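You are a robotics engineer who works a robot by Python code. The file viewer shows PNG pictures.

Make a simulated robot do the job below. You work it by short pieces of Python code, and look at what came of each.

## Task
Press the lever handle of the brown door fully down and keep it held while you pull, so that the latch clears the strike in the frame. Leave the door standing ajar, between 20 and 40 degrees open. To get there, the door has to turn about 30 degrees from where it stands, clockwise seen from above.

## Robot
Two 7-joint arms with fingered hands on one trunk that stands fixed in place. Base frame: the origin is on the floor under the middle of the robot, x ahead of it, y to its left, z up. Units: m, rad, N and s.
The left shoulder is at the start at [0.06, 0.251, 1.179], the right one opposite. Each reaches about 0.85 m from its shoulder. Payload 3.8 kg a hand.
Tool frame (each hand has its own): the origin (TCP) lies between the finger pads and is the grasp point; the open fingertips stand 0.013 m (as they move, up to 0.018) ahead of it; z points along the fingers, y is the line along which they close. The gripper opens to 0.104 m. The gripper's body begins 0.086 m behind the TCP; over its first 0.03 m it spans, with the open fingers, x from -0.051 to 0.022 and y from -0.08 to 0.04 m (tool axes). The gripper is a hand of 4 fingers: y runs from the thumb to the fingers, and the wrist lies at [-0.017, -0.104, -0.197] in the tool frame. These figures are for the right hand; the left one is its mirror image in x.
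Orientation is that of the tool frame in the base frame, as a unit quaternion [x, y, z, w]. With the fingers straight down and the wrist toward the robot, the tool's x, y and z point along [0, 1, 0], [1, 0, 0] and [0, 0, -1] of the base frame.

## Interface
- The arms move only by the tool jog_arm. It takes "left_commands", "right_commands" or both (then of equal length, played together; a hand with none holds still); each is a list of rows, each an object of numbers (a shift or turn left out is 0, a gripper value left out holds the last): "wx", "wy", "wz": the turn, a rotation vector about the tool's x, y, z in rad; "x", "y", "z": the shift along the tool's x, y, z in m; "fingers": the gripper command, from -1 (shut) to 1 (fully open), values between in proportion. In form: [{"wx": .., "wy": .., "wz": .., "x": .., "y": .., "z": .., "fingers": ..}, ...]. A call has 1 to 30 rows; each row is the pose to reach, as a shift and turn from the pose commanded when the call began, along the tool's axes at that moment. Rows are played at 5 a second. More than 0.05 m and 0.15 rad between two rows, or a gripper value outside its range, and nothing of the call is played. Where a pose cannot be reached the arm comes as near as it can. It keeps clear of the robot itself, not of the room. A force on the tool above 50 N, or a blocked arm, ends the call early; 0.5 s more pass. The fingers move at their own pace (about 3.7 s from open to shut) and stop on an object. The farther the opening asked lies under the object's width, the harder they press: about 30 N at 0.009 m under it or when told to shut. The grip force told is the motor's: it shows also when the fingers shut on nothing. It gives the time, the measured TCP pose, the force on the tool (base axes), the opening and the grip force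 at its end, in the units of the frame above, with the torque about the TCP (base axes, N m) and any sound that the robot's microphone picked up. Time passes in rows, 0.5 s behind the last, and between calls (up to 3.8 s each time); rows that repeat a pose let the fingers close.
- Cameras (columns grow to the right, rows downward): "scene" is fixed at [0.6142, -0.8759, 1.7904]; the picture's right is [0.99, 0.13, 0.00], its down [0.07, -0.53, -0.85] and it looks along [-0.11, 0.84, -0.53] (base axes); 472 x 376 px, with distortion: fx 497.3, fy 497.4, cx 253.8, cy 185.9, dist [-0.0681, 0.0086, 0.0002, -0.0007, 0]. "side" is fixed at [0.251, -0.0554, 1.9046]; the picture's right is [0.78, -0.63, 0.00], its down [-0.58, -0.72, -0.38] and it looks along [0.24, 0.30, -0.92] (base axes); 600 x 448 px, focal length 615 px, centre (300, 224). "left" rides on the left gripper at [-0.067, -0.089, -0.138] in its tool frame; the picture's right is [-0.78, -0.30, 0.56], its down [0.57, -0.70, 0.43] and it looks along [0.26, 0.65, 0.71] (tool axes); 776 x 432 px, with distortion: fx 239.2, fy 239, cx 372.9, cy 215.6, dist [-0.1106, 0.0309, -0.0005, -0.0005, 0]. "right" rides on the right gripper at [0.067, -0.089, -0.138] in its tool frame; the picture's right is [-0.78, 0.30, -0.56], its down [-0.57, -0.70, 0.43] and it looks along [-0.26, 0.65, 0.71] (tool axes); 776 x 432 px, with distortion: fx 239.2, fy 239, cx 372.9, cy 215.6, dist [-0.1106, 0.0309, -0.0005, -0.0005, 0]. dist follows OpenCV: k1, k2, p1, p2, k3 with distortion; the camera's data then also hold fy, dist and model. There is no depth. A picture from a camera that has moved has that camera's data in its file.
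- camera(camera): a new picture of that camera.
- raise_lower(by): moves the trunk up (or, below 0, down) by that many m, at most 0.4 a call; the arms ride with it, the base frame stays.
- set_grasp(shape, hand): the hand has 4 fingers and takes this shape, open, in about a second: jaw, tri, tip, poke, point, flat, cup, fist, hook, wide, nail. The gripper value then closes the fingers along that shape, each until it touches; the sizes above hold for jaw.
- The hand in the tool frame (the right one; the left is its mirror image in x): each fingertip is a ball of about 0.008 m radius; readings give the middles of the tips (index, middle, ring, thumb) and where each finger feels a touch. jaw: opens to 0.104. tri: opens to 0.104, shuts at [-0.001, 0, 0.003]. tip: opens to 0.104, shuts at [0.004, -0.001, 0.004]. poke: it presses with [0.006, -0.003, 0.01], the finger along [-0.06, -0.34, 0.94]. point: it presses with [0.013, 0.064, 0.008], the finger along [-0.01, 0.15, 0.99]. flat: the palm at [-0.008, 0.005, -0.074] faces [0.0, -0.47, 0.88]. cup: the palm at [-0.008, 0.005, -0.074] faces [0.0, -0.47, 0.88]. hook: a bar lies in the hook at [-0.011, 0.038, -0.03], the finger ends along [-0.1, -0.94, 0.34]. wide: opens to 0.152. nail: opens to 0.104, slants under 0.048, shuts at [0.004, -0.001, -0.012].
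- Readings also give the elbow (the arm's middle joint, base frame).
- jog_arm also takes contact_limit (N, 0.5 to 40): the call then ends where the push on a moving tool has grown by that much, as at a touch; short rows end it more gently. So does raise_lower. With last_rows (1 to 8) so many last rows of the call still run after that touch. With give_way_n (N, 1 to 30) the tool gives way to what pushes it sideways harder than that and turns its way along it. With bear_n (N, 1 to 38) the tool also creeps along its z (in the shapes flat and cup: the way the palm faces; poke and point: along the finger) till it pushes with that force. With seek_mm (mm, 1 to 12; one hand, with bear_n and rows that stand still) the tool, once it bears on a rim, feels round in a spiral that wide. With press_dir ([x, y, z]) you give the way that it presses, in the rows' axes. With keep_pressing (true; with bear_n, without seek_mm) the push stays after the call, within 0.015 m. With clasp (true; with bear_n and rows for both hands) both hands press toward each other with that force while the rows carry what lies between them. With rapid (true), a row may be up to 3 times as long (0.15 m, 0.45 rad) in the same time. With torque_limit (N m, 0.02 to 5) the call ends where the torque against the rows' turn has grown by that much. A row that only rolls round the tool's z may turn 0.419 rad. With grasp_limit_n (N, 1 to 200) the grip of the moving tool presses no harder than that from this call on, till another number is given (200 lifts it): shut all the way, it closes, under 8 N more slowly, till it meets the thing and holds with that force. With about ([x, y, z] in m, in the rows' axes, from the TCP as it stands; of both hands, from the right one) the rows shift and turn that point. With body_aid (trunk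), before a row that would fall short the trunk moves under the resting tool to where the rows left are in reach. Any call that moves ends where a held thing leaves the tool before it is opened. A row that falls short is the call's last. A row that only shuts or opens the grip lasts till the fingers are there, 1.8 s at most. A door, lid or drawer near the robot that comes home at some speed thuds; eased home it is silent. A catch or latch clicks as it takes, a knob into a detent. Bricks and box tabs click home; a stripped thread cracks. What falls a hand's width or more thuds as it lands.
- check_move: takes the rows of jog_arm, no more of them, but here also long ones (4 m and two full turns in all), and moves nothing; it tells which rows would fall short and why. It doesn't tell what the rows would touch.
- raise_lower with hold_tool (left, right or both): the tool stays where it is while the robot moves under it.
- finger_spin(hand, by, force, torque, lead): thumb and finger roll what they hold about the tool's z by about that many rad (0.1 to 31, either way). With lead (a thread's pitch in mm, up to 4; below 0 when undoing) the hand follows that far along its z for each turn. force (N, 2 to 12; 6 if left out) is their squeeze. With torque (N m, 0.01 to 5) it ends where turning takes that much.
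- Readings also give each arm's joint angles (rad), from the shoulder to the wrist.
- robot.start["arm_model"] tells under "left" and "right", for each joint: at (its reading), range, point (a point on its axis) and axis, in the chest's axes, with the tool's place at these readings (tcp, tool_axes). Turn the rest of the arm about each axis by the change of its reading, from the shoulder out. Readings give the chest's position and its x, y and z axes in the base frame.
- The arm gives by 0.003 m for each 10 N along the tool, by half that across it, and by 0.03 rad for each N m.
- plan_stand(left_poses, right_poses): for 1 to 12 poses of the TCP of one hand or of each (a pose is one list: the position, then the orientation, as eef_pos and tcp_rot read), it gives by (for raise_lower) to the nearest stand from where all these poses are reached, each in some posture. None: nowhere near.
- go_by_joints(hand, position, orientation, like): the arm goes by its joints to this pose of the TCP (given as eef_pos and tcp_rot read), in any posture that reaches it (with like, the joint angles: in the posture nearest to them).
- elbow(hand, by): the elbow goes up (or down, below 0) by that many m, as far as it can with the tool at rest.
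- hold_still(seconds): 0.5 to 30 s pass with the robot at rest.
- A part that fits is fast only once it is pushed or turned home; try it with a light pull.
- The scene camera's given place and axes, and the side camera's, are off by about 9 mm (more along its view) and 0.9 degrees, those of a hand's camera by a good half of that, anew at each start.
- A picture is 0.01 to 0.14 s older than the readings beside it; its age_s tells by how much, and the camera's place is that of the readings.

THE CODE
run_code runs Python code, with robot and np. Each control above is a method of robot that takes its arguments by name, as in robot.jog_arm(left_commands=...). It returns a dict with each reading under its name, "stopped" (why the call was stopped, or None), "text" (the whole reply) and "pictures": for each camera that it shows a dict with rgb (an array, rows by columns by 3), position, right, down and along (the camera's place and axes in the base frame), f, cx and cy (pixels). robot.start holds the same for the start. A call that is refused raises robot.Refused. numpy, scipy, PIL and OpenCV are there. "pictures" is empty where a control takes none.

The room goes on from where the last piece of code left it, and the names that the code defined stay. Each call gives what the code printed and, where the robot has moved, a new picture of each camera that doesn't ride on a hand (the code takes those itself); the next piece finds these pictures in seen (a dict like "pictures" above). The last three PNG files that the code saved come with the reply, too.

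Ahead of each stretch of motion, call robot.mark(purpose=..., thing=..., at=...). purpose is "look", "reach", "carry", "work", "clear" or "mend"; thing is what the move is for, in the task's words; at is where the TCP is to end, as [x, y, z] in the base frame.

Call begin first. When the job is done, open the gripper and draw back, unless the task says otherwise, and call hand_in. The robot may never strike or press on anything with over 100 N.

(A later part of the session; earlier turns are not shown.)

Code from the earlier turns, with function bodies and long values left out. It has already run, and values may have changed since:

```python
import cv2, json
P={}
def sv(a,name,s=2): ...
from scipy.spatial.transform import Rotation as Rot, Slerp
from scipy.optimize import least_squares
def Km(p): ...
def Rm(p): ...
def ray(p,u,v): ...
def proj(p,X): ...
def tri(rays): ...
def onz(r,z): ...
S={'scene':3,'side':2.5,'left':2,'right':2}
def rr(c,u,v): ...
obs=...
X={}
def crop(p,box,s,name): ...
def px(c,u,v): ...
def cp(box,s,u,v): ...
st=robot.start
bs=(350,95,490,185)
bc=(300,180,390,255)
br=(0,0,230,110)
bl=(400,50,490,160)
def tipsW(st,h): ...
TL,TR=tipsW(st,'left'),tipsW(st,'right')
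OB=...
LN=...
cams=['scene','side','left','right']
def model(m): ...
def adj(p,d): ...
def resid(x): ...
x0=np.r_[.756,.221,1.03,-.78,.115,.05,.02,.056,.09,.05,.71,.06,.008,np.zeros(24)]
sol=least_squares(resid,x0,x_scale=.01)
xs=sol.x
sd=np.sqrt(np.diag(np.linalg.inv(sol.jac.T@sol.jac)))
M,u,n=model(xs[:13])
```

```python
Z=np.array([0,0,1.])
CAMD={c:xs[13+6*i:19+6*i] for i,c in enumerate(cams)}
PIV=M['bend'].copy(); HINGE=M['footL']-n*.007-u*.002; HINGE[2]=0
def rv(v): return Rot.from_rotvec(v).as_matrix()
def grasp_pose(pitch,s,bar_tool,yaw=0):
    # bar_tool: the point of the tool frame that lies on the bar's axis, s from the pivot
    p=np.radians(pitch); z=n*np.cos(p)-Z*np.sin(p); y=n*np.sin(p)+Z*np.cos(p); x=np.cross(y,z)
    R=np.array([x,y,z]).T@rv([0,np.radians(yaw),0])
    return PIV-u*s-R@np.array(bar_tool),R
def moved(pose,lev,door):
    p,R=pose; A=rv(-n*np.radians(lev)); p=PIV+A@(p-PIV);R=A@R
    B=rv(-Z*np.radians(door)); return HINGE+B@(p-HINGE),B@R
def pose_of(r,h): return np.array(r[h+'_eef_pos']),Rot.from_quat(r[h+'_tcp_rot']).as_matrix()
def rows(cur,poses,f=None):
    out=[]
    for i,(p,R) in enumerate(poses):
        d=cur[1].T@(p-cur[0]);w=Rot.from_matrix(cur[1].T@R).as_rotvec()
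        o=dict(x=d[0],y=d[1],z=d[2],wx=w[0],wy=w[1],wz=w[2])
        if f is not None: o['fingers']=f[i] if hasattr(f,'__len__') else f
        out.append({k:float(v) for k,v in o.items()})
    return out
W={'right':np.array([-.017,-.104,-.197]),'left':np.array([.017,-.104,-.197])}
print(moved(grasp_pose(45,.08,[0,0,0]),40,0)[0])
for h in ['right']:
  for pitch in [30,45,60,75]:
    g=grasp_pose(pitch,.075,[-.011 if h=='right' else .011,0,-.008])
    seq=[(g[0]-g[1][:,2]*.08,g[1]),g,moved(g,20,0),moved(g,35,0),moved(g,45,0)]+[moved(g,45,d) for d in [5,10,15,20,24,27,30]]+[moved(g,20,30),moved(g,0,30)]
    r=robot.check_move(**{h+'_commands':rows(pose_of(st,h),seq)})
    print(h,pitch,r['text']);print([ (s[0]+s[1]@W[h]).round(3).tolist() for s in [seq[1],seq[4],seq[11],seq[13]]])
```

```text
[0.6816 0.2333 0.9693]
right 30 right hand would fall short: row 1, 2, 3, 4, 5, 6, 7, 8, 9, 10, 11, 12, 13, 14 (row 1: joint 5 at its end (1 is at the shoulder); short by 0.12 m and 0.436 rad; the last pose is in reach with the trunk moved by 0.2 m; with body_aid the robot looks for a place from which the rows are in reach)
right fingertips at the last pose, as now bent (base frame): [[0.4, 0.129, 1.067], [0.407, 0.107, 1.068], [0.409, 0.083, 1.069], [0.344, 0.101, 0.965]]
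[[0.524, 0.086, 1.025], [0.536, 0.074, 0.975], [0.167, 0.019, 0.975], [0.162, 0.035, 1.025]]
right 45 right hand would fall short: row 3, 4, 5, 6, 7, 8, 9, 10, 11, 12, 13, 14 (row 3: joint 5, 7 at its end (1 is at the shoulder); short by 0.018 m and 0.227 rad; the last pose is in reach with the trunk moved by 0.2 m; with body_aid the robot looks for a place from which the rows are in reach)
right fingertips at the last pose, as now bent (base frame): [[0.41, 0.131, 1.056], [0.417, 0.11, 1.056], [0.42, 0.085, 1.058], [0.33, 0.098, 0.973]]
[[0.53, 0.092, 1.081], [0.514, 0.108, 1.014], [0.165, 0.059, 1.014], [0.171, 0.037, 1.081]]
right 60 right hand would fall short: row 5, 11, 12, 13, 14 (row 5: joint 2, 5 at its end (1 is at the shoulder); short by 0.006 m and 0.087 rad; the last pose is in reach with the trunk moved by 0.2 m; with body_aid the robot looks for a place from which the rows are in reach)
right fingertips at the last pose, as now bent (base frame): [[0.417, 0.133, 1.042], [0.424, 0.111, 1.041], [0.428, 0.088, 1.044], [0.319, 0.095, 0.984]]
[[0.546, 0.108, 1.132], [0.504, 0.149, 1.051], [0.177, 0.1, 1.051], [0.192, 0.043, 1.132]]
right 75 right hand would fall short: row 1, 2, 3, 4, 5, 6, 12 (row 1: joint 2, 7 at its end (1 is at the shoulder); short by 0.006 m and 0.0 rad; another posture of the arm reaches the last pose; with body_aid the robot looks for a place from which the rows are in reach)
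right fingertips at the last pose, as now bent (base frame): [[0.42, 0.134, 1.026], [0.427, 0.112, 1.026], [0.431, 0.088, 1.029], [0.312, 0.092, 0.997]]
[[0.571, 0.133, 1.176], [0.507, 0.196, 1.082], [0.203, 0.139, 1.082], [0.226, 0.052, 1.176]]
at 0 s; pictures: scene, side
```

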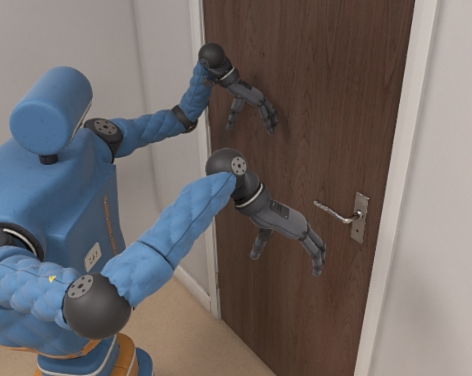

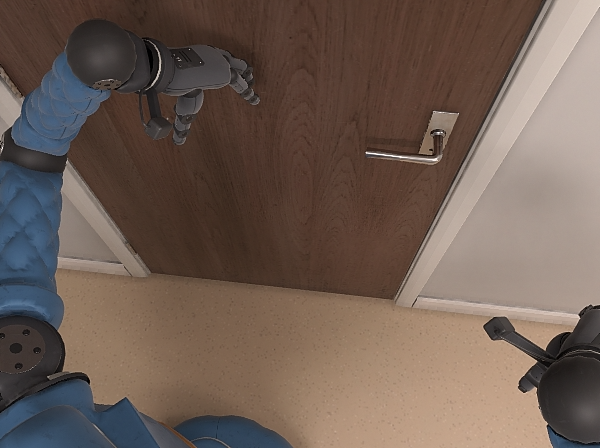

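```python
AM=st['arm_model']
def chest(r): return np.array(r['chest position']),np.array(r['chest axes']).T
CH0=chest(st)
def fk(h,q,ch=CH0):
    m=AM[h];R=np.eye(3);t=np.zeros(3);pts=[]
    for i in range(7):
        a=np.array(m['axis'][i]);p=np.array(m['point'][i]);pts.append(R@p+t)
        Ri=rv(a/np.linalg.norm(a)*(q[i]-m['at'][i])); t=t+R@(p-Ri@p);R=R@Ri
    p=R@np.array(m['tcp'])+t;Rt=R@np.array(m['tool_axes']).T
    return ch[0]+ch[1]@p,ch[1]@Rt,np.array(pts)@ch[1].T+ch[0]
for h in ['left','right']: print(fk(h,st[h+'_joint angles']))
def ik(h,pose,q0,ch=CH0,w=.003):
    lo,hi=np.array(AM[h]['range']).T
    def f(q):
        p,R,_=fk(h,q,ch);return np.r_[p-pose[0],.3*Rot.from_matrix(R@pose[1].T).as_rotvec(),w*(q-q0)]
    s=least_squares(f,np.clip(q0,lo+.02,hi-.02),bounds=(lo+.01,hi-.01));return s.x,np.linalg.norm(s.fun[:6])
for pitch in [45,60]:
  for q0 in [np.array([1.5,.1,-1.2,1.,1.2,-.8,.8]),np.array([1.5,.1,-1.2,1.,-1.9,.8,-2.3])]:
    g=grasp_pose(pitch,.075,[-.011,0,-.008])
    seq=[(g[0]-g[1][:,2]*.08,g[1]),g,moved(g,20,0),moved(g,35,0),moved(g,45,0)]+[moved(g,45,d) for d in [5,10,15,20,24,27,30]]+[moved(g,20,30),moved(g,0,30)]
    q=q0;print(pitch)
    for s in seq:
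        q,e=ik('right',s,q);print(q.round(2),round(e,4),fk('right',q)[2][3].round(2))
```

```text
(array([0.4462, 0.3908, 1.1746]), array([[ 0.002 ,  1.    ,  0.0034],
       [ 1.    , -0.002 , -0.0008],
       [-0.0008,  0.0034, -1.    ]]), array([[0.0599, 0.1804, 1.179 ],
       [0.0598, 0.2494, 1.179 ],
       [0.1013, 0.3338, 1.1565],
       [0.2162, 0.5281, 1.127 ],
       [0.2694, 0.5045, 1.208 ],
       [0.341 , 0.408 , 1.3708],
       [0.3743, 0.4079, 1.327 ]]))
(array([ 0.5823, -0.135 ,  1.1637]), array([[ 0.0016,  1.    ,  0.0018],
       [ 1.    , -0.0016, -0.0005],
       [-0.0005,  0.0018, -1.    ]]), array([[ 0.0599, -0.1828,  1.179 ],
       [ 0.0599, -0.2519,  1.1791],
       [ 0.1378, -0.3033,  1.2044],
       [ 0.3332, -0.3983,  1.2721],
       [ 0.3962, -0.3287,  1.3059],
       [ 0.4776, -0.1516,  1.36  ],
       [ 0.5108, -0.1517,  1.3163]]))
45
[ 1.3  -0.05 -1.17  1.31  0.26 -0.58  0.79] 0.0001 [ 0.36 -0.21  1.07]
[ 1.29 -0.25 -1.19  0.84  0.21 -0.3   0.77] 0.0001 [ 0.35 -0.14  1.07]
[ 1.25 -0.28 -1.22  0.8  -0.08 -0.31  0.69] 0.0 [ 0.34 -0.13  1.06]
[ 1.21 -0.31 -1.23  0.75 -0.32 -0.3   0.65] 0.0 [ 0.33 -0.13  1.05]
[ 1.19 -0.33 -1.23  0.7  -0.51 -0.28  0.63] 0.0 [ 0.33 -0.12  1.05]
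[ 1.09 -0.13 -1.28  1.18 -0.4  -0.62  0.52] 0.0001 [ 0.33 -0.18  1.01]
[ 0.99 -0.03 -1.3   1.48 -0.44 -0.87  0.47] 0.0 [ 0.31 -0.21  0.98]
[ 0.9   0.02 -1.32  1.71 -0.52 -1.1   0.44] 0.0 [ 0.3  -0.23  0.96]
[ 0.81  0.03 -1.37  1.88 -0.63 -1.32  0.4 ] 0.0 [ 0.27 -0.23  0.94]
[ 0.73  0.02 -1.43  1.98 -0.74 -1.48  0.37] 0.0 [ 0.25 -0.23  0.92]
[ 0.68  0.   -1.48  2.04 -0.83 -1.59  0.34] 0.0 [ 0.24 -0.22  0.91]
[ 0.63 -0.03 -1.54  2.07 -0.93 -1.7   0.32] 0.0 [ 0.22 -0.21  0.9 ]
[ 0.56 -0.08 -1.43  2.15 -0.9  -1.64  0.58] 0.0 [ 0.2  -0.2   0.89]
[ 0.5  -0.1  -1.34  2.24 -0.86 -1.58  0.78] 0.0 [ 0.19 -0.19  0.89]
45
[ 1.18 -0.11 -0.99  1.31 -2.85  0.62 -2.6 ] 0.0008 [ 0.35 -0.19  1.04]
[ 1.22 -0.29 -1.02  0.84 -2.85  0.32 -2.65] 0.0001 [ 0.34 -0.14  1.06]
[ 1.21 -0.33 -1.04  0.72 -2.85  0.25 -2.99] 0.0167 [ 0.33 -0.12  1.06]
[ 1.32 -0.39 -1.26  0.49 -2.85  0.12 -2.99] 0.0329 [ 0.33 -0.1   1.09]
[ 1.36 -0.39 -1.41  0.45 -2.85  0.09 -2.99] 0.0434 [ 0.33 -0.1   1.09]
[ 1.32 -0.11 -1.36  1.06 -2.85  0.49 -2.99] 0.0765 [ 0.36 -0.19  1.07]
[ 2.03 -0.39 -2.42  1.48 -2.85  1.05 -1.47] 0.0362 [ 0.34 -0.11  1.26]
[ 2.06 -0.39 -2.42  1.71 -2.85  1.31 -1.38] 0.016 [ 0.34 -0.11  1.27]
[ 2.02 -0.39 -2.37  1.88 -2.84  1.58 -1.38] 0.0 [ 0.34 -0.11  1.26]
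[ 1.96 -0.39 -2.29  1.98 -2.79  1.79 -1.43] 0.0 [ 0.34 -0.11  1.24]
[ 1.87 -0.39 -2.23  2.04 -2.78  1.96 -1.48] 0.0 [ 0.35 -0.11  1.22]
[ 1.89 -0.39 -2.19  2.1  -2.71  2.   -1.46] 0.0229 [ 0.35 -0.11  1.22]
[ 1.98 -0.39 -2.11  2.16 -2.65  2.   -1.04] 0.0069 [ 0.34 -0.11  1.25]
[ 2.01 -0.33 -2.05  2.24 -2.67  2.   -0.74] 0.0 [ 0.34 -0.12  1.26]
60
[ 1.61 -0.13 -1.38  1.05  0.82 -0.66  0.65] 0.0 [ 0.38 -0.18  1.16]
[ 1.52 -0.33 -1.42  0.65  0.93 -0.44  0.43] 0.0001 [ 0.35 -0.12  1.14]
[ 1.49 -0.37 -1.53  0.66  0.52 -0.49  0.57] 0.0001 [ 0.35 -0.11  1.13]
[ 1.44 -0.39 -1.58  0.66  0.24 -0.54  0.59] 0.0027 [ 0.34 -0.1   1.11]
[ 1.39 -0.39 -1.57  0.66  0.05 -0.57  0.57] 0.0068 [ 0.34 -0.1   1.1 ]
[ 1.36 -0.23 -1.58  1.08 -0.01 -0.92  0.63] 0.0 [ 0.35 -0.15  1.08]
[ 1.33 -0.13 -1.59  1.39 -0.06 -1.21  0.67] 0.0 [ 0.36 -0.18  1.07]
[ 1.29 -0.08 -1.61  1.61 -0.1  -1.47  0.7 ] 0.0 [ 0.35 -0.2   1.06]
[ 1.24 -0.08 -1.64  1.78 -0.15 -1.73  0.72] 0.0 [ 0.35 -0.2   1.04]
[ 1.21 -0.11 -1.67  1.88 -0.2  -1.93  0.74] 0.0 [ 0.34 -0.19  1.03]
[ 0.96 -0.14 -1.57  1.93 -0.48 -2.    0.51] 0.0001 [ 0.3  -0.18  0.97]
[ 0.72 -0.18 -1.5   1.97 -0.77 -2.    0.31] 0.0 [ 0.24 -0.16  0.93]
[ 0.64 -0.21 -1.34  2.11 -0.7  -1.91  0.5 ] 0.0 [ 0.22 -0.16  0.92]
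[ 0.56 -0.23 -1.21  2.23 -0.63 -1.82  0.65] 0.0 [ 0.2  -0.15  0.91]
60
[ 1.62 -0.13 -1.4   1.06 -2.31  0.65 -2.48] 0.0 [ 0.38 -0.18  1.17]
[ 1.53 -0.33 -1.44  0.65 -2.2   0.44 -2.7 ] 0.0001 [ 0.35 -0.12  1.14]
[ 1.5  -0.37 -1.54  0.66 -2.61  0.49 -2.56] 0.0001 [ 0.35 -0.11  1.13]
[ 1.48 -0.39 -1.67  0.66 -2.85  0.53 -2.48] 0.003 [ 0.34 -0.1   1.12]
[ 1.57 -0.39 -1.95  0.71 -2.85  0.56 -2.31] 0.0132 [ 0.34 -0.1   1.14]
[ 1.71 -0.32 -2.1   1.08 -2.85  0.87 -2.03] 0.0001 [ 0.36 -0.13  1.17]
[ 1.76 -0.25 -2.09  1.39 -2.85  1.15 -1.96] 0.0 [ 0.37 -0.15  1.19]
[ 1.78 -0.22 -2.07  1.61 -2.81  1.41 -1.89] 0.0 [ 0.37 -0.16  1.2 ]
[ 1.78 -0.23 -2.05  1.78 -2.76  1.66 -1.83] 0.0 [ 0.37 -0.15  1.2 ]
[ 1.76 -0.27 -2.03  1.88 -2.72  1.86 -1.77] 0.0 [ 0.36 -0.14  1.19]
[ 1.74 -0.32 -2.02  1.93 -2.66  2.   -1.71] 0.0 [ 0.36 -0.13  1.19]
[ 1.87 -0.39 -2.05  2.   -2.45  2.   -1.52] 0.0139 [ 0.35 -0.1   1.22]
[ 1.82 -0.28 -1.89  2.11 -2.55  1.99 -1.29] 0.0 [ 0.36 -0.14  1.21]
[ 1.78 -0.13 -1.79  2.23 -2.65  1.93 -1.12] 0.0 [ 0.37 -0.18  1.21]
at 0 s; pictures: none, as the robot has not moved
```

```python
def pl(s): return list(map(float,np.r_[s[0],Rot.from_matrix(s[1]).as_quat()]))
for pitch,yaw in [(55,25),(60,15),(60,25),(65,20),(70,15),(70,25),(75,20)]:
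    g=grasp_pose(pitch,.078,[-.011,0,-.008],yaw)
    seq=[(g[0]-g[1][:,2]*.08,g[1]),g,moved(g,20,0),moved(g,35,0),moved(g,45,0)]+[moved(g,45,d) for d in [5,10,15,20,24,27,30]]+[moved(g,20,30),moved(g,0,30)]
    r=robot.check_move(right_commands=rows(pose_of(st,'right'),seq))
    print(pitch,yaw,r['text'].split('\n')[0]);print([ (s[0]+s[1]@W['right']).round(3).tolist() for s in [seq[1],seq[4],seq[11],seq[13]]])
    print('  stand',robot.plan_stand(right_poses=[pl(seq[i]) for i in [0,1,4,8,11,13]])['text'])
    q=np.array(st['right_joint angles'])
    for i,s in enumerate(seq):
        q,e=ik('right',s,q)
        if i in (1,4,11,13): print('   ',q.round(2),round(e,4),fk('right',q)[2][3].round(2))
```

```text
55 25 right hand would fall short: row 1, 2, 3, 4, 5, 11, 12, 13, 14 (row 1: joint 7 at its end (1 is at the shoulder); short by 0.033 m and 0.105 rad; the last pose is in reach with the trunk moved by -0.15 m; with body_aid the robot looks for a place from which the rows are in reach)
[[0.602, 0.056, 1.099], [0.561, 0.097, 1.081], [0.2, 0.026, 1.081], [0.215, -0.03, 1.099]]
  stand by: None
    [ 1.5  -0.15 -1.51  0.85 -1.57  0.21 -2.99] 0.0405 [ 0.37 -0.18  1.13]
    [ 1.69 -0.38 -2.24  0.62 -1.58  0.07 -2.99] 0.0097 [ 0.35 -0.11  1.17]
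    [ 1.73 -0.11 -1.95  2.23 -2.77  1.82 -1.51] 0.0 [ 0.38 -0.19  1.19]
    [ 2.41 -0.3  -2.27  2.39 -2.85  1.46 -0.08] 0.0005 [ 0.3  -0.13  1.37]
60 15 right hand would fall short: row 2, 3, 11, 12, 13, 14 (row 2: joint 7 at its end (1 is at the shoulder); short by 0.06 m and 0.0 rad; the last pose is in reach with the trunk moved by 0.2 m; with body_aid the robot looks for a place from which the rows are in reach)
[[0.581, 0.079, 1.125], [0.533, 0.126, 1.078], [0.191, 0.065, 1.078], [0.208, 0.0, 1.125]]
  stand by: None
    [ 1.57 -0.24 -1.57  0.7  -1.58  0.31 -2.99] 0.0169 [ 0.36 -0.15  1.15]
    [ 1.48 -0.39 -1.62  0.56 -2.46  0.4  -2.9 ] 0.0022 [ 0.34 -0.1   1.12]
    [ 1.66 -0.21 -1.91  2.11 -2.7   2.   -1.63] 0.0 [ 0.37 -0.16  1.16]
    [ 1.71  0.04 -1.8   2.34 -2.85  1.73 -1.06] 0.0001 [ 0.38 -0.23  1.18]
60 25 right hand would fall short: row 1, 2, 3, 4, 5, 12, 13, 14 (row 1: joint 7 at its end (1 is at the shoulder); short by 0.035 m and 0.105 rad; the last pose is in reach with the trunk moved by -0.1 m; with body_aid the robot looks for a place from which the rows are in reach)
[[0.607, 0.061, 1.115], [0.558, 0.11, 1.092], [0.204, 0.039, 1.092], [0.222, -0.028, 1.115]]
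  stand by: None
    [ 1.51 -0.17 -1.46  0.81 -1.57  0.32 -2.99] 0.0411 [ 0.37 -0.17  1.13]
    [ 1.67 -0.39 -2.12  0.58 -1.66  0.21 -2.99] 0.0111 [ 0.35 -0.11  1.16]
    [ 1.53 -0.06 -1.8   2.2  -2.83  1.91 -1.72] 0.0 [ 0.38 -0.2   1.13]
    [ 2.17 -0.06 -2.12  2.39 -2.85  1.43 -0.43] 0.0005 [ 0.35 -0.21  1.32]
65 20 right hand would fall short: row 1, 2, 3, 4, 5, 12, 13, 14 (row 1: joint 7 at its end (1 is at the shoulder); short by 0.025 m and 0.07 rad; the last pose is in reach with the trunk moved by -0.1 m; with body_aid the robot looks for a place from which the rows are in reach)
[[0.601, 0.076, 1.136], [0.545, 0.132, 1.097], [0.203, 0.065, 1.097], [0.224, -0.012, 1.136]]
  stand by: None
    [ 1.56 -0.23 -1.48  0.71 -1.57  0.42 -2.99] 0.0318 [ 0.36 -0.15  1.15]
    [ 1.53 -0.39 -1.64  0.56 -2.22  0.47 -2.99] 0.0108 [ 0.34 -0.1   1.13]
    [ 1.54 -0.13 -1.78  2.11 -2.73  2.   -1.72] 0.0001 [ 0.37 -0.18  1.13]
    [ 1.57  0.13 -1.67  2.35 -2.85  1.64 -1.18] 0.0001 [ 0.38 -0.27  1.14]
70 15 right hand would fall short: row 1, 2, 3, 4, 5, 12, 13, 14 (row 1: joint 7 at its end (1 is at the shoulder); short by 0.02 m and 0.052 rad; another posture of the arm reaches the last pose; with body_aid the robot looks for a place from which the rows are in reach)
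[[0.596, 0.093, 1.155], [0.533, 0.156, 1.099], [0.205, 0.091, 1.099], [0.228, 0.006, 1.155]]
  stand by: None
    [ 1.6  -0.3  -1.51  0.61 -1.57  0.52 -2.99] 0.0273 [ 0.36 -0.13  1.16]
    [ 1.5  -0.39 -1.57  0.62 -2.48  0.62 -2.86] 0.0204 [ 0.34 -0.1   1.13]
    [ 1.67 -0.23 -1.83  2.02 -2.5   2.   -1.61] 0.0001 [ 0.37 -0.15  1.17]
    [ 1.53  0.09 -1.57  2.3  -2.72  1.72 -1.29] 0.0 [ 0.38 -0.25  1.13]
70 25 right hand would fall short: row 1, 2, 3, 4, 5, 12, 13 (row 1: joint 7 at its end (1 is at the shoulder); short by 0.048 m and 0.14 rad; another posture of the arm reaches the last pose; with body_aid the robot looks for a place from which the rows are in reach)
[[0.62, 0.075, 1.144], [0.557, 0.138, 1.113], [0.217, 0.063, 1.113], [0.24, -0.023, 1.144]]
  stand by: None
    [ 1.54 -0.23 -1.38  0.7  -1.57  0.54 -2.99] 0.0452 [ 0.36 -0.15  1.14]
    [ 1.59 -0.39 -1.73  0.56 -2.01  0.51 -2.99] 0.021 [ 0.35 -0.1   1.15]
    [ 1.59 -0.11 -1.75  2.11 -2.59  1.92 -1.63] 0.0 [ 0.38 -0.19  1.15]
    [ 1.4   0.2  -1.52  2.35 -2.83  1.57 -1.31] 0.0 [ 0.37 -0.29  1.09]
75 20 right hand would fall short: row 1, 2, 3, 4, 5, 6 (row 1: joint 7 at its end (1 is at the shoulder); short by 0.047 m and 0.122 rad; another posture of the arm reaches the last pose; with body_aid the robot looks for a place from which the rows are in reach)
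[[0.617, 0.092, 1.163], [0.547, 0.162, 1.116], [0.22, 0.089, 1.116], [0.246, -0.006, 1.163]]
  stand by: None
    [ 1.59 -0.3  -1.42  0.6  -1.57  0.62 -2.99] 0.0416 [ 0.36 -0.13  1.16]
    [ 1.53 -0.39 -1.57  0.61 -2.31  0.67 -2.91] 0.03 [ 0.34 -0.1   1.14]
    [ 1.59 -0.18 -1.73  2.01 -2.5   2.   -1.65] 0.0 [ 0.37 -0.17  1.15]
    [ 1.42  0.14 -1.46  2.3  -2.68  1.66 -1.37] 0.0 [ 0.37 -0.27  1.1 ]
at 0 s; pictures: scene, side
```

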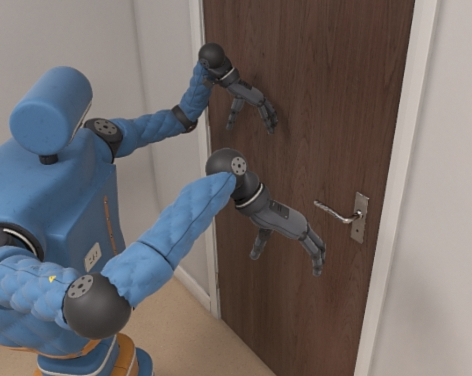

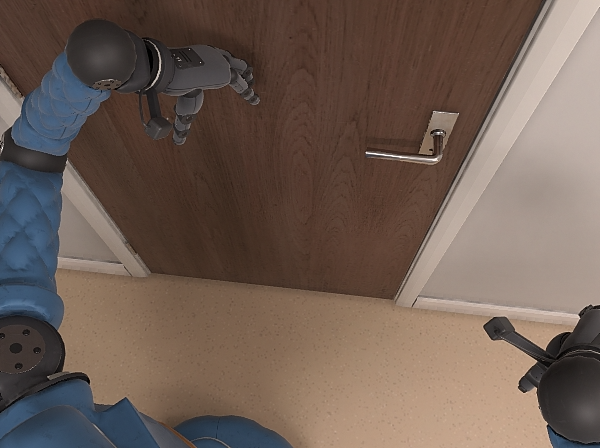

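```python
import time
t0=time.time()
def ps(*s):
    return robot.plan_stand(right_poses=[pl(x) for x in s])['by']
for pitch,yaw in [(45,0),(45,20),(55,10),(55,20),(60,10),(60,20),(65,10),(65,20),(70,15)]:
    g=grasp_pose(pitch,.075,[-.011,0,-.008],yaw)
    print(pitch,yaw,'shut',[ps(moved(g,l,0)) for l in (0,30,45)],'down35',[ps(moved(g,35,d)) for d in (24,26,28,30)],'up',[ps(moved(g,0,d)) for d in (26,28,30)],round(time.time()-t0))
```

```text
45 0 shut [-0.2, -0.3, -0.3] down35 [0.0, 0.1, 0.2, 0.2] up [0.1, 0.2, 0.2] 1
45 20 shut [-0.3, -0.3, -0.3] down35 [0.0, 0.1, None, None] up [0.0, 0.1, 0.2] 1
55 10 shut [-0.2, -0.2, -0.3] down35 [0.0, 0.1, 0.2, 0.2] up [0.0, 0.2, 0.2] 2
55 20 shut [-0.2, -0.2, -0.3] down35 [0.0, 0.0, 0.1, 0.2] up [0.0, -0.1, 0.2] 2
60 10 shut [-0.2, -0.2, -0.2] down35 [0.0, 0.0, 0.2, 0.2] up [0.0, -0.1, 0.2] 3
60 20 shut [-0.2, -0.2, -0.2] down35 [0.0, 0.0, 0.1, 0.2] up [0.0, 0.0, 0.2] 4
65 10 shut [-0.2, -0.2, -0.2] down35 [0.0, 0.0, -0.1, 0.2] up [0.0, 0.0, -0.1] 4
65 20 shut [None, -0.2, -0.2] down35 [0.0, 0.0, -0.1, 0.2] up [0.0, 0.0, -0.1] 5
70 15 shut [None, -0.2, -0.2] down35 [0.0, 0.0, 0.0, -0.1] up [0.0, 0.0, 0.0] 5
at 0 s; pictures: scene, side
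```

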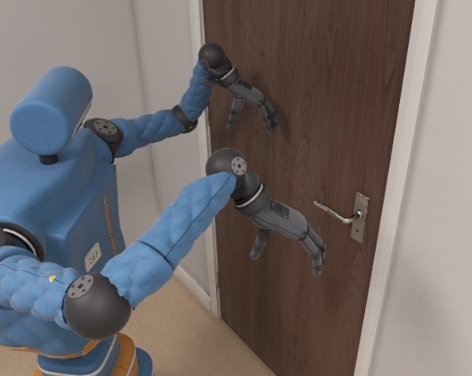

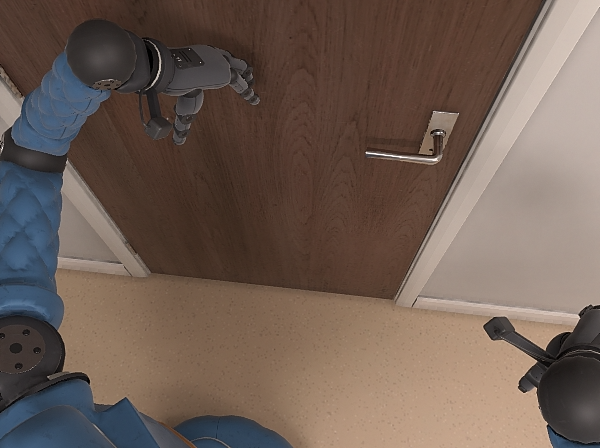

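```python
qf=np.array([1.55,-.1,-1.4,1.,1.2,-.6,.3])
for pitch,yaw,s0 in [(55,10,.075),(55,15,.075),(58,15,.075),(58,20,.075),(55,20,.075)]:
    g=grasp_pose(pitch,s0,[-.011,0,-.006],yaw);print(pitch,yaw)
    seq=[(g[0]-g[1][:,2]*.09,g[1]),g,moved(g,15,0),moved(g,30,0),moved(g,45,0)]+[moved(g,45,d) for d in [3,10,20,28]]+[moved(g,0,28)]
    q=qf
    for s in seq:
        q,e=ik('right',s,q);pts=fk('right',q)[2];print('  ',q.round(2),round(e,4),pts[3].round(2),pts[5].round(3))
g=grasp_pose(56,.075,[-.011,0,-.006],15);pre=(g[0]-g[1][:,2]*.09-n*.02,g[1])
qp,e=ik('right',pre,qf);q0=np.array(st['right_joint angles'])
F0=M['footL']
for t in np.linspace(0,1,11):
    p,R,pts=fk('right',q0+(qp-q0)*t);T=np.array(st['right_fingertips'])@R.T+p
    print(round(t,1),p.round(3),'door clearance',(-(T-F0)@n).min().round(3))
```

```text
55 10
   [ 1.53 -0.02 -1.29  1.12  0.99 -0.51  0.48] 0.0001 [ 0.38 -0.22  1.14] [0.539 0.032 1.186]
   [ 1.44 -0.28 -1.26  0.66  1.25 -0.34  0.03] 0.0003 [ 0.36 -0.14  1.12] [0.563 0.079 1.114]
   [ 1.42 -0.3  -1.32  0.69  0.88 -0.36  0.17] 0.0001 [ 0.35 -0.13  1.11] [0.548 0.095 1.101]
   [ 1.39 -0.32 -1.35  0.69  0.56 -0.39  0.24] 0.0001 [ 0.35 -0.12  1.1 ] [0.534 0.109 1.083]
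   [ 1.36 -0.35 -1.39  0.66  0.28 -0.41  0.27] 0.0 [ 0.34 -0.12  1.09] [0.524 0.118 1.061]
   [ 1.28 -0.21 -1.36  1.    0.11 -0.63  0.38] 0.0 [ 0.35 -0.16  1.07] [0.492 0.105 1.061]
   [ 1.17 -0.04 -1.36  1.48 -0.05 -1.03  0.49] 0.0 [ 0.34 -0.21  1.03] [0.413 0.08  1.061]
   [ 1.03  0.02 -1.42  1.9  -0.25 -1.52  0.56] 0.0 [ 0.32 -0.23  0.99] [0.297 0.061 1.061]
   [ 0.93 -0.05 -1.54  2.09 -0.44 -1.91  0.57] 0.0 [ 0.3  -0.21  0.96] [0.202 0.061 1.061]
   [ 0.74 -0.01 -1.24  2.29 -0.36 -1.65  0.96] 0.0 [ 0.26 -0.22  0.93] [0.219 0.008 1.114]
55 15
   [ 1.53 -0.01 -1.29  1.05  1.27 -0.46  0.26] 0.0 [ 0.38 -0.22  1.14] [0.558 0.018 1.182]
   [ 1.41 -0.31 -1.12  0.56  1.51 -0.4  -0.33] 0.0003 [ 0.35 -0.13  1.11] [0.576 0.069 1.11 ]
   [ 1.42 -0.31 -1.26  0.62  1.22 -0.35 -0.16] 0.0001 [ 0.35 -0.13  1.11] [0.561 0.085 1.102]
   [ 1.4  -0.32 -1.33  0.64  0.87 -0.36 -0.02] 0.0001 [ 0.35 -0.12  1.11] [0.547 0.099 1.088]
   [ 1.38 -0.34 -1.37  0.63  0.55 -0.37  0.06] 0.0001 [ 0.34 -0.12  1.1 ] [0.536 0.11  1.07 ]
   [ 1.28 -0.2  -1.3   0.99  0.27 -0.6   0.25] 0.0001 [ 0.35 -0.16  1.07] [0.503 0.096 1.07 ]
   [ 1.14 -0.03 -1.28  1.48  0.03 -0.99  0.41] 0.0 [ 0.34 -0.21  1.02] [0.423 0.07  1.07 ]
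   [ 0.98  0.04 -1.34  1.93 -0.2  -1.47  0.52] 0.0 [ 0.31 -0.23  0.98] [0.305 0.049 1.07 ]
   [ 0.88 -0.02 -1.47  2.13 -0.41 -1.85  0.56] 0.0 [ 0.29 -0.21  0.95] [0.209 0.048 1.07 ]
   [ 0.68  0.02 -1.18  2.32 -0.32 -1.55  0.95] 0.0 [ 0.24 -0.23  0.91] [ 0.226 -0.007  1.11 ]
58 15
   [ 1.55 -0.05 -1.27  0.98  1.33 -0.52  0.2 ] 0.0 [ 0.38 -0.21  1.15] [0.564 0.024 1.194]
   [ 1.44 -0.35 -1.12  0.49  1.53 -0.45 -0.33] 0.0003 [ 0.35 -0.12  1.12] [0.58  0.073 1.12 ]
   [ 1.45 -0.34 -1.28  0.56  1.26 -0.4  -0.15] 0.0001 [ 0.35 -0.12  1.12] [0.563 0.091 1.112]
   [ 1.45 -0.35 -1.39  0.6   0.92 -0.39  0.02] 0.0001 [ 0.35 -0.11  1.12] [0.547 0.106 1.097]
   [ 1.43 -0.37 -1.46  0.59  0.6  -0.41  0.13] 0.0001 [ 0.34 -0.11  1.11] [0.535 0.118 1.077]
   [ 1.35 -0.21 -1.4   0.96  0.32 -0.64  0.35] 0.0001 [ 0.35 -0.16  1.09] [0.502 0.104 1.077]
   [ 1.25 -0.03 -1.39  1.46  0.11 -1.04  0.54] 0.0 [ 0.35 -0.21  1.05] [0.423 0.078 1.077]
   [ 1.13  0.03 -1.45  1.9  -0.08 -1.54  0.67] 0.0 [ 0.34 -0.23  1.02] [0.306 0.058 1.077]
   [ 1.05 -0.04 -1.55  2.11 -0.24 -1.95  0.73] 0.0 [ 0.32 -0.21  0.99] [0.211 0.056 1.077]
   [ 0.84  0.06 -1.24  2.31 -0.2  -1.64  1.11] 0.0 [ 0.28 -0.24  0.95] [ 0.23  -0.005  1.12 ]
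58 20
   [ 1.5  -0.08 -1.14  0.88  1.5  -0.57 -0.05] 0.0001 [ 0.38 -0.2   1.14] [0.583 0.01  1.187]
   [ 1.47 -0.39 -1.1   0.33  1.86 -0.5  -0.63] 0.0018 [ 0.34 -0.1   1.13] [0.591 0.063 1.116]
   [ 1.48 -0.37 -1.3   0.43  1.67 -0.41 -0.49] 0.0001 [ 0.35 -0.11  1.13] [0.576 0.081 1.111]
   [ 1.5  -0.36 -1.5   0.5   1.39 -0.34 -0.26] 0.0002 [ 0.35 -0.11  1.13] [0.56  0.097 1.101]
   [ 1.5  -0.38 -1.62  0.52  1.02 -0.33 -0.03] 0.0002 [ 0.34 -0.1   1.13] [0.547 0.11  1.085]
   [ 1.43 -0.19 -1.5   0.94  0.52 -0.57  0.36] 0.0001 [ 0.36 -0.16  1.11] [0.514 0.096 1.085]
   [ 1.34  0.   -1.46  1.46  0.24 -0.97  0.62] 0.0001 [ 0.37 -0.22  1.08] [0.434 0.068 1.085]
   [ 1.24  0.08 -1.5   1.92  0.06 -1.48  0.81] 0.0 [ 0.35 -0.25  1.04] [0.315 0.046 1.085]
   [ 1.16 -0.   -1.59  2.15 -0.07 -1.91  0.9 ] 0.0 [ 0.34 -0.22  1.02] [0.218 0.044 1.085]
   [ 0.95  0.15 -1.3   2.33 -0.1  -1.56  1.29] 0.0 [ 0.31 -0.27  0.97] [ 0.238 -0.019  1.116]
55 20
   [ 1.47 -0.04 -1.16  0.96  1.48 -0.51 -0.04] 0.0001 [ 0.38 -0.21  1.12] [0.577 0.004 1.175]
   [ 1.41 -0.38 -0.93  0.4   1.69 -0.49 -0.65] 0.0005 [ 0.35 -0.11  1.12] [0.589 0.06  1.106]
   [ 1.4  -0.35 -1.12  0.5   1.48 -0.41 -0.52] 0.0001 [ 0.35 -0.12  1.11] [0.575 0.076 1.102]
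   [ 1.41 -0.34 -1.27  0.56  1.2  -0.37 -0.35] 0.0001 [ 0.35 -0.12  1.11] [0.56  0.09  1.092]
   [ 1.4  -0.35 -1.35  0.57  0.87 -0.36 -0.21] 0.0001 [ 0.34 -0.11  1.11] [0.548 0.102 1.078]
   [ 1.28 -0.19 -1.25  0.97  0.44 -0.58  0.11] 0.0001 [ 0.35 -0.16  1.07] [0.515 0.087 1.078]
   [ 1.11 -0.02 -1.21  1.48  0.13 -0.95  0.34] 0.0001 [ 0.34 -0.22  1.02] [0.434 0.06  1.078]
   [ 0.94  0.05 -1.26  1.95 -0.13 -1.42  0.48] 0.0 [ 0.31 -0.24  0.97] [0.314 0.038 1.078]
   [ 0.83  0.   -1.4   2.17 -0.37 -1.78  0.54] 0.0 [ 0.28 -0.22  0.94] [0.216 0.036 1.078]
   [ 0.61  0.05 -1.12  2.34 -0.27 -1.44  0.93] 0.0 [ 0.23 -0.24  0.9 ] [ 0.233 -0.021  1.106]
0.0 [ 0.582 -0.135  1.164] door clearance 0.337
0.1 [ 0.547 -0.04   1.154] door clearance 0.295
0.2 [0.513 0.041 1.179] door clearance 0.265
0.3 [0.497 0.098 1.228] door clearance 0.24
0.4 [0.51  0.132 1.281] door clearance 0.216
0.5 [0.549 0.145 1.317] door clearance 0.187
0.6 [0.602 0.147 1.319] door clearance 0.155
0.7 [0.65  0.147 1.286] door clearance 0.122
0.8 [0.676 0.153 1.225] door clearance 0.092
0.9 [0.67  0.167 1.154] door clearance 0.071
1.0 [0.633 0.188 1.09 ] door clearance 0.069
at 0 s; pictures: none, as the robot has not moved
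```

```python
ql0=np.array(st['left_joint angles'])
for ql1 in [np.array([-.1,.35,-.1,.9,1.25,-.5,.3]),np.array([-.3,.35,-.1,1.3,1.4,-.9,.2]),np.array([-.4,.3,-.1,1.2,1.4,-.6,.2])]:
    p,R,pts=fk('left',ql1);print(p,R.round(2).tolist(),pts[3],pts[5])
L0=pose_of(st,'left')
def bez(ps_,t):
    ps_=[np.array(p,float) for p in ps_]
    while len(ps_)>1: ps_=[a+(b-a)*t for a,b in zip(ps_[:-1],ps_[1:])]
    return ps_[0]
def ss(t): return t*t*(3-2*t)
def slerp(A,B,t): return A@rv(Rot.from_matrix(A.T@B).as_rotvec()*t)
RL1=rv([0,np.radians(15),0])@L0[1]
N=18
LP=[(bez([L0[0],[.36,.39,.88],[.16,.41,.73]],ss(t)),slerp(L0[1],RL1,ss(t))) for t in np.arange(1,N+1)/N]
print(np.linalg.norm(np.diff([s[0] for s in LP],axis=0),axis=1).max())
q=ql0
for s in LP:
    q,e=ik('left',s,q);pts=fk('left',q)[2];print(q.round(2),round(e,4),pts[3].round(2),pts[5].round(2))
print(robot.check_move(left_commands=rows(L0,LP))['text'])
```

```text
[0.2748 0.3155 0.447 ] [[-0.82, 0.57, 0.04], [0.35, 0.57, -0.74], [-0.44, -0.6, -0.67]] [0.0267 0.3572 0.8756] [0.1945 0.4085 0.6334]
[0.2155 0.1917 0.5451] [[-0.7, 0.68, -0.23], [0.39, 0.1, -0.91], [-0.6, -0.73, -0.33]] [-0.033   0.3572  0.8882] [0.1782 0.3681 0.6767]
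[0.1687 0.2164 0.4857] [[-0.81, 0.59, -0.04], [0.31, 0.36, -0.88], [-0.5, -0.72, -0.48]] [-0.0639  0.3419  0.8945] [0.1018 0.3565 0.646 ]
0.04421554268914304
[ 1.14  1.07 -0.18  2.04  1.25 -1.99  0.55] 0.0 [0.21 0.53 1.12] [0.34 0.41 1.36]
[ 1.06  1.09 -0.14  2.08  1.26 -1.96  0.56] 0.0 [0.2  0.53 1.12] [0.34 0.41 1.35]
[ 0.93  1.12 -0.07  2.13  1.26 -1.92  0.57] 0.0 [0.18 0.54 1.1 ] [0.34 0.41 1.33]
[ 0.74  1.13  0.05  2.2   1.24 -1.88  0.57] 0.0 [0.16 0.54 1.09] [0.33 0.41 1.3 ]
[ 0.53  1.09  0.19  2.27  1.2  -1.87  0.55] 0.0 [0.15 0.54 1.06] [0.32 0.41 1.27]
[ 0.33  1.01  0.32  2.34  1.13 -1.86  0.51] 0.0 [0.12 0.53 1.03] [0.31 0.41 1.23]
[ 0.14  0.93  0.42  2.4   1.05 -1.84  0.45] 0.0 [0.09 0.51 1.  ] [0.29 0.41 1.2 ]
[-0.03  0.83  0.5   2.44  0.98 -1.8   0.38] 0.0 [0.06 0.5  0.97] [0.27 0.41 1.16]
[-0.19  0.74  0.55  2.47  0.9  -1.74  0.3 ] 0.0 [0.02 0.48 0.95] [0.25 0.41 1.12]
[-0.33  0.64  0.58  2.49  0.84 -1.66  0.21] 0.0 [-0.02  0.46  0.94] [0.23 0.41 1.09]
[-0.46  0.55  0.6   2.49  0.78 -1.57  0.13] 0.0 [-0.06  0.43  0.94] [0.21 0.42 1.06]
[-0.57  0.48  0.6   2.47  0.74 -1.48  0.05] 0.0 [-0.09  0.41  0.95] [0.19 0.42 1.03]
[-0.66  0.41  0.6   2.45  0.72 -1.39 -0.03] 0.0 [-0.12  0.39  0.95] [0.17 0.42 1.01]
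[-0.73  0.36  0.6   2.42  0.71 -1.31 -0.09] 0.0 [-0.14  0.38  0.96] [0.15 0.42 0.99]
[-0.78  0.32  0.6   2.39  0.7  -1.25 -0.14] 0.0 [-0.16  0.37  0.97] [0.14 0.42 0.97]
[-0.82  0.29  0.59  2.37  0.7  -1.2  -0.18] 0.0 [-0.17  0.36  0.98] [0.12 0.43 0.96]
[-0.85  0.28  0.59  2.35  0.7  -1.17 -0.21] 0.0 [-0.17  0.35  0.98] [0.11 0.43 0.95]
[-0.85  0.27  0.59  2.34  0.71 -1.16 -0.22] 0.0 [-0.18  0.35  0.98] [0.11 0.43 0.95]
every row is in reach
left fingertips at the last pose, as now bent (base frame): [[0.216, 0.398, 0.713], [0.216, 0.421, 0.712], [0.217, 0.445, 0.716], [0.101, 0.41, 0.746]]
at 0 s; pictures: scene, side
```

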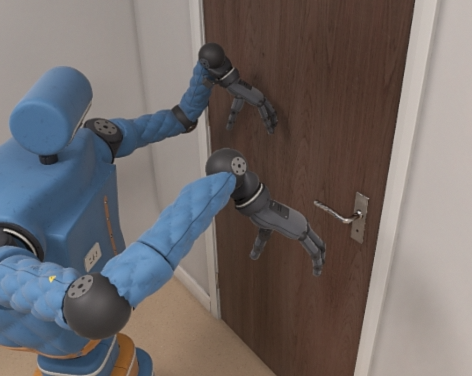

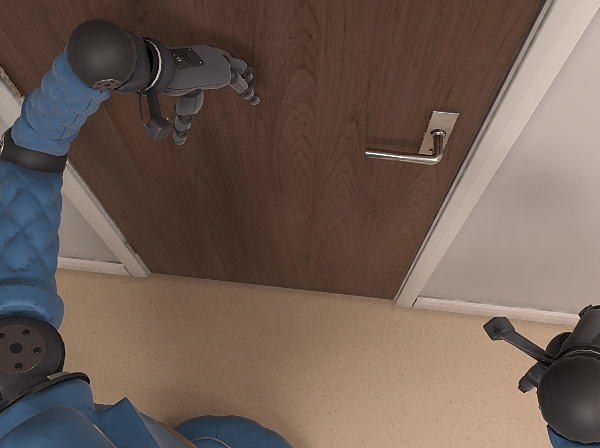

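```python
for pitch,yaw in [(55,10),(55,15),(60,10),(60,15),(60,20),(65,10),(65,15)]:
    g=grasp_pose(pitch,.075,[-.011,0,-.006],yaw)
    print(pitch,yaw,'down',[ps(g,moved(g,35,d)) for d in (20,22,24,26,28,30)],'up',[ps(g,moved(g,0,d)) for d in (22,24,26,28,30)],'along',[ps(moved(g,35,d)) for d in (0,1,2,3,4,6)])
```

```text
55 10 down [-0.2, -0.2, -0.2, -0.2, None, None] up [-0.2, -0.1, -0.1, None, None] along [-0.2, -0.2, -0.2, -0.2, -0.2, -0.1]
55 15 down [-0.2, -0.2, -0.2, -0.2, None, None] up [-0.2, -0.2, -0.1, -0.1, None] along [-0.2, -0.2, -0.2, -0.2, -0.2, -0.2]
60 10 down [-0.2, -0.2, -0.2, -0.2, None, None] up [-0.2, -0.1, -0.1, -0.1, None] along [-0.2, -0.2, -0.2, -0.2, -0.2, -0.2]
60 15 down [-0.2, -0.2, -0.2, -0.2, None, None] up [-0.2, -0.2, -0.1, -0.1, None] along [-0.2, -0.2, -0.2, -0.2, -0.2, -0.2]
60 20 down [-0.2, -0.2, -0.2, None, None, None] up [-0.2, -0.2, None, None, None] along [-0.2, -0.2, -0.2, -0.2, -0.2, -0.2]
65 10 down [-0.2, -0.2, -0.2, None, None, None] up [-0.2, -0.3, None, None, None] along [-0.2, -0.2, -0.2, -0.2, -0.2, -0.2]
65 15 down [-0.2, -0.2, -0.2, None, None, None] up [-0.2, -0.2, None, None, None] along [-0.2, -0.2, -0.2, -0.2, -0.2, -0.2]
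at 0 s; pictures: scene, side
```

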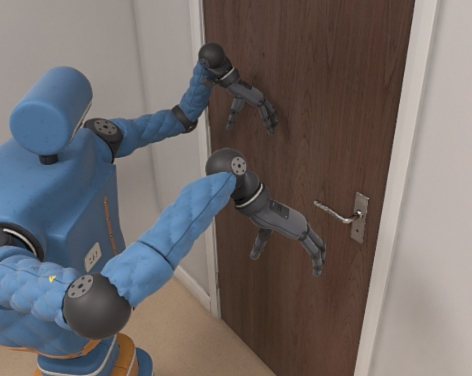

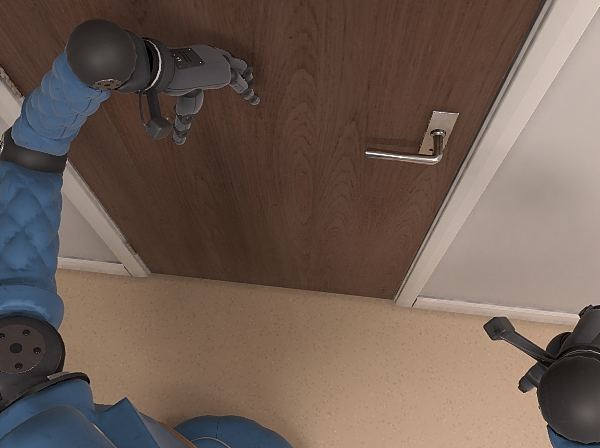

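```python
N=19
LP=[(bez([L0[0],[.37,.40,.86],[.15,.42,.73]],ss(t)),slerp(L0[1],RL1,ss(t))) for t in np.arange(1,N+1)/N]
c=robot.check_move(left_commands=rows(L0,LP));print(c['text'])
assert 'every row is in reach' in c['text']
robot.mark(purpose='clear',thing='the swing of the brown door',at=[.15,.42,.73])
r=robot.jog_arm(left_commands=rows(L0,LP));print(r['stopped'],r['left_eef_pos'],r['left_elbow'],r['left_contact_force'])
assert r['stopped'] is None
g=grasp_pose(58,.075,[-.011,0,-.006],12)
robot.mark(purpose='reach',thing='lever handle of the brown door',at=[float(v) for v in g[0]])
r=robot.raise_lower(by=-0.1);print(r['text'])
```

```text
every row is in reach
left fingertips at the last pose, as now bent (base frame): [[0.206, 0.408, 0.713], [0.206, 0.431, 0.712], [0.207, 0.455, 0.716], [0.091, 0.42, 0.746]]
None [0.1496, 0.4193, 0.7307] [-0.1884, 0.3686, 1.0039] [0.1, -0.5, 0.2]
time: 6.8
left_eef_pos: [0.1486, 0.4191, 0.6324]
left_tcp_rot: [0.701, 0.701, -0.093, -0.092]
left_contact_force: [0.8, 0.1, 0.1]
left_moment: [-0.01, 0.0, -0.04]
left_finger_gap: 0.1037
left_grasp_force: 0.1
left_shape: jaw
left_fingertips: [[-0.0118, 0.0588, 0.0035], [0.0118, 0.0606, 0.0039], [0.0344, 0.0597, -0.0003], [0.0001, -0.0598, 0.0007]]
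left_joint angles: [-1.075, 0.417, 0.581, 2.358, 0.756, -0.857, -0.087]
left_elbow: [-0.1751, 0.3954, 0.9665]
right_eef_pos: [0.5853, -0.1326, 1.0594]
right_tcp_rot: [0.708, 0.707, -0.001, 0.0]
right_contact_force: [-0.3, 0.7, 0.4]
right_moment: [-0.01, -0.01, 0.03]
right_finger_gap: 0.1038
right_grasp_force: 0.0
right_shape: jaw
right_fingertips: [[0.0121, 0.0594, 0.0025], [-0.0105, 0.0601, 0.0043], [-0.0348, 0.0593, -0.0002], [-0.0005, -0.0599, 0.001]]
right_joint angles: [2.009, 0.588, -1.311, 1.77, -1.892, 1.662, -2.019]
right_elbow: [0.3613, -0.4042, 1.1548]
trunk travel left (down, up): [-0.231, 0.525]
chest position: [0.0754, 0.0012, 1.0784]
chest axes: [[0.981, -0.0001, -0.1938], [0.0, 1.0, -0.0005], [0.1938, 0.0005, 0.981]]
at 7 s; pictures: scene, side
```

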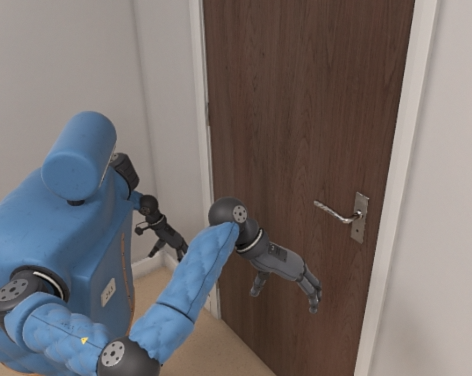

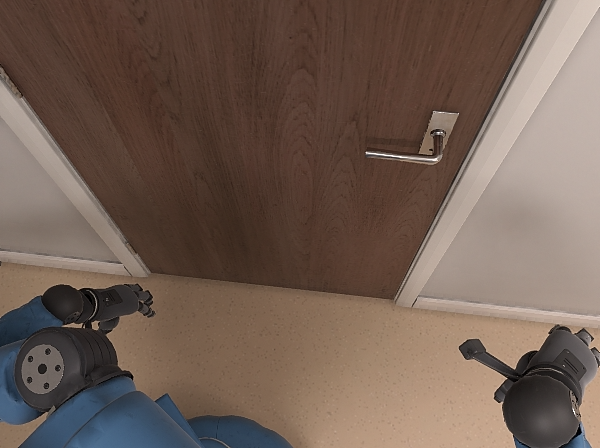

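```python
R1=r;CH=chest(r);q0=np.array(r['right_joint angles'])
P1=dict(seen)
for pitch,yaw in [(58,12),(62,15),(66,15),(70,15),(66,22)]:
    g=grasp_pose(pitch,.075,[-.011,0,-.006],yaw);print(pitch,yaw)
    seq=[(g[0]-g[1][:,2]*.09,g[1]),g,moved(g,20,0),moved(g,45,0)]+[moved(g,38,d) for d in [10,20,24,26,27,28,29,30]]+[moved(g,0,28),moved(g,0,30)]
    q=qf
    for i,s in enumerate(seq):
        q,e=ik('right',s,q,CH);pts=fk('right',q,CH)[2]
        if i in (0,1,3,5,9,12): print('  ',q.round(2),round(e,4),pts[3].round(2),pts[5].round(3))
    print(robot.check_move(right_commands=rows(pose_of(R1,'right'),seq))['text'].split('\n')[0])
    print([ps(s) for s in seq])
sv(robot.camera(camera='right')['pictures']['right']['rgb'],'r1.png',1.5)
```

```text
58 12
   [ 1.82 -0.03 -1.23  1.13  1.2  -0.7   0.47] 0.0 [ 0.41 -0.21  1.1 ] [0.553 0.032 1.197]
   [ 1.72 -0.19 -1.28  0.89  1.19 -0.56  0.35] 0.0 [ 0.4  -0.16  1.07] [0.572 0.079 1.122]
   [ 1.75 -0.24 -1.57  0.98  0.61 -0.66  0.4 ] 0.0 [ 0.4  -0.15  1.07] [0.528 0.123 1.072]
   [ 1.71 -0.01 -1.51  2.04  0.36 -1.71  1.02] 0.0 [ 0.41 -0.22  1.06] [0.304 0.059 1.083]
   [ 1.99 -0.17 -1.64  2.22  0.67 -2.    1.51] 0.0 [ 0.4  -0.17  1.15] [0.21  0.057 1.083]
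   [ 1.97  0.04 -1.5   2.36  0.59 -1.79  1.95] 0.0 [ 0.41 -0.23  1.15] [0.226 0.004 1.123]
right hand would fall short: row 9, 10, 11, 12, 13, 14 (row 9: the arm would meet the robot's body; short by 0.01 m and 0.017 rad; the last pose is in reach with the trunk moved by 0.3 m; with body_aid the robot looks for a place from which the rows are in reach)
[0.0, -0.1, -0.1, -0.1, 0.0, 0.0, 0.0, 0.0, -0.1, 0.3, 0.3, 0.3, 0.0, 0.3]
62 15
   [ 1.84 -0.08 -1.19  0.98  1.37 -0.76  0.3 ] 0.0 [ 0.41 -0.2   1.11] [0.573 0.033 1.21 ]
   [ 1.73 -0.24 -1.23  0.78  1.36 -0.63  0.19] 0.0 [ 0.4  -0.15  1.08] [0.585 0.078 1.133]
   [ 1.78 -0.28 -1.57  0.9   0.77 -0.69  0.33] 0.0 [ 0.39 -0.13  1.08] [0.533 0.13  1.086]
   [ 1.77 -0.   -1.51  2.01  0.49 -1.68  1.09] 0.0 [ 0.41 -0.22  1.08] [0.313 0.061 1.097]
   [ 1.94 -0.14 -1.58  2.2   0.7  -2.    1.48] 0.0 [ 0.4  -0.18  1.13] [0.218 0.059 1.097]
   [ 1.9   0.08 -1.43  2.36  0.62 -1.75  1.89] 0.0 [ 0.41 -0.25  1.12] [ 0.237 -0.003  1.133]
right hand would fall short: row 10, 11, 12, 13 (row 10: the arm would meet the robot's body; short by 0.004 m and 0.0 rad; another posture of the arm reaches the last pose; with body_aid the robot looks for a place from which the rows are in reach)
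[0.0, -0.1, -0.1, -0.1, 0.0, 0.0, 0.0, 0.0, 0.0, 0.2, 0.3, 0.3, 0.0, 0.0]
66 15
   [ 1.88 -0.16 -1.16  0.83  1.44 -0.84  0.21] 0.0001 [ 0.4  -0.17  1.12] [0.583 0.043 1.224]
   [ 1.76 -0.29 -1.2   0.66  1.41 -0.71  0.12] 0.0 [ 0.39 -0.13  1.09] [0.591 0.084 1.145]
   [ 1.81 -0.33 -1.59  0.83  0.84 -0.74  0.31] 0.0 [ 0.39 -0.12  1.09] [0.533 0.142 1.095]
   [ 1.84 -0.03 -1.53  1.96  0.6  -1.68  1.14] 0.0 [ 0.41 -0.21  1.1 ] [0.317 0.072 1.106]
   [ 1.95 -0.15 -1.55  2.15  0.78 -2.    1.49] 0.0 [ 0.4  -0.17  1.13] [0.224 0.069 1.106]
   [ 1.89  0.08 -1.38  2.32  0.7  -1.74  1.86] 0.0 [ 0.41 -0.25  1.12] [ 0.245 -0.001  1.145]
right hand would fall short: row 12 (row 12: the arm would meet the robot's body; short by 0.012 m and 0.017 rad; another posture of the arm reaches the last pose; with body_aid the robot looks for a place from which the rows are in reach)
[0.0, None, -0.1, -0.1, 0.0, 0.0, 0.0, 0.0, 0.0, 0.0, 0.3, 0.3, 0.0, 0.0]
70 15
   [ 1.93 -0.26 -1.12  0.62  1.5  -0.93  0.1 ] 0.0001 [ 0.39 -0.14  1.14] [0.593 0.053 1.238]
   [ 1.81 -0.38 -1.15  0.49  1.47 -0.79  0.01] 0.0 [ 0.38 -0.11  1.1 ] [0.598 0.09  1.157]
   [ 1.83 -0.39 -1.59  0.73  0.91 -0.79  0.26] 0.0 [ 0.38 -0.1   1.1 ] [0.534 0.154 1.103]
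   [ 1.89 -0.05 -1.54  1.91  0.7  -1.68  1.17] 0.0 [ 0.41 -0.2   1.12] [0.322 0.082 1.115]
   [ 1.96 -0.16 -1.53  2.11  0.85 -2.    1.49] 0.0 [ 0.4  -0.17  1.14] [0.231 0.078 1.115]
   [ 1.88  0.09 -1.34  2.29  0.78 -1.72  1.83] 0.0 [ 0.41 -0.25  1.12] [0.254 0.002 1.157]
right hand would fall short: row 2, 3 (row 2: joint 7 at its end (1 is at the shoulder); short by 0.057 m and 0.0 rad; another posture of the arm reaches the last pose; with body_aid the robot looks for a place from which the rows are in reach)
[None, None, None, -0.1, 0.0, 0.0, 0.0, 0.0, 0.0, 0.0, 0.0, 0.0, 0.0, 0.0]
66 22
   [ 1.84 -0.18 -1.06  0.71  1.56 -0.87  0.04] 0.0001 [ 0.4  -0.17  1.11] [0.609 0.023 1.214]
   [ 1.74 -0.32 -1.08  0.55  1.54 -0.74 -0.07] 0.0001 [ 0.39 -0.12  1.08] [0.609 0.071 1.138]
   [ 1.79 -0.32 -1.49  0.77  0.99 -0.73  0.15] 0.0 [ 0.39 -0.12  1.09] [0.55  0.13  1.105]
   [ 1.75  0.03 -1.44  1.99  0.59 -1.62  1.1 ] 0.0 [ 0.41 -0.23  1.08] [0.329 0.053 1.114]
   [ 1.8  -0.09 -1.46  2.2   0.68 -2.    1.41] 0.0 [ 0.41 -0.19  1.09] [0.234 0.049 1.114]
   [ 1.74  0.14 -1.31  2.37  0.6  -1.69  1.8 ] 0.0 [ 0.41 -0.27  1.07] [ 0.255 -0.02   1.138]
right hand would fall short: row 1, 2, 3, 12 (row 1: joint 7 at its end (1 is at the shoulder); short by 0.008 m and 0.017 rad; another posture of the arm reaches the last pose; with body_aid the robot looks for a place from which the rows are in reach)
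[None, None, -0.1, -0.1, 0.0, 0.0, 0.0, 0.0, 0.0, 0.0, 0.0, 0.3, 0.0, 0.0]
at 7 s; pictures: scene, side, r1.png
```

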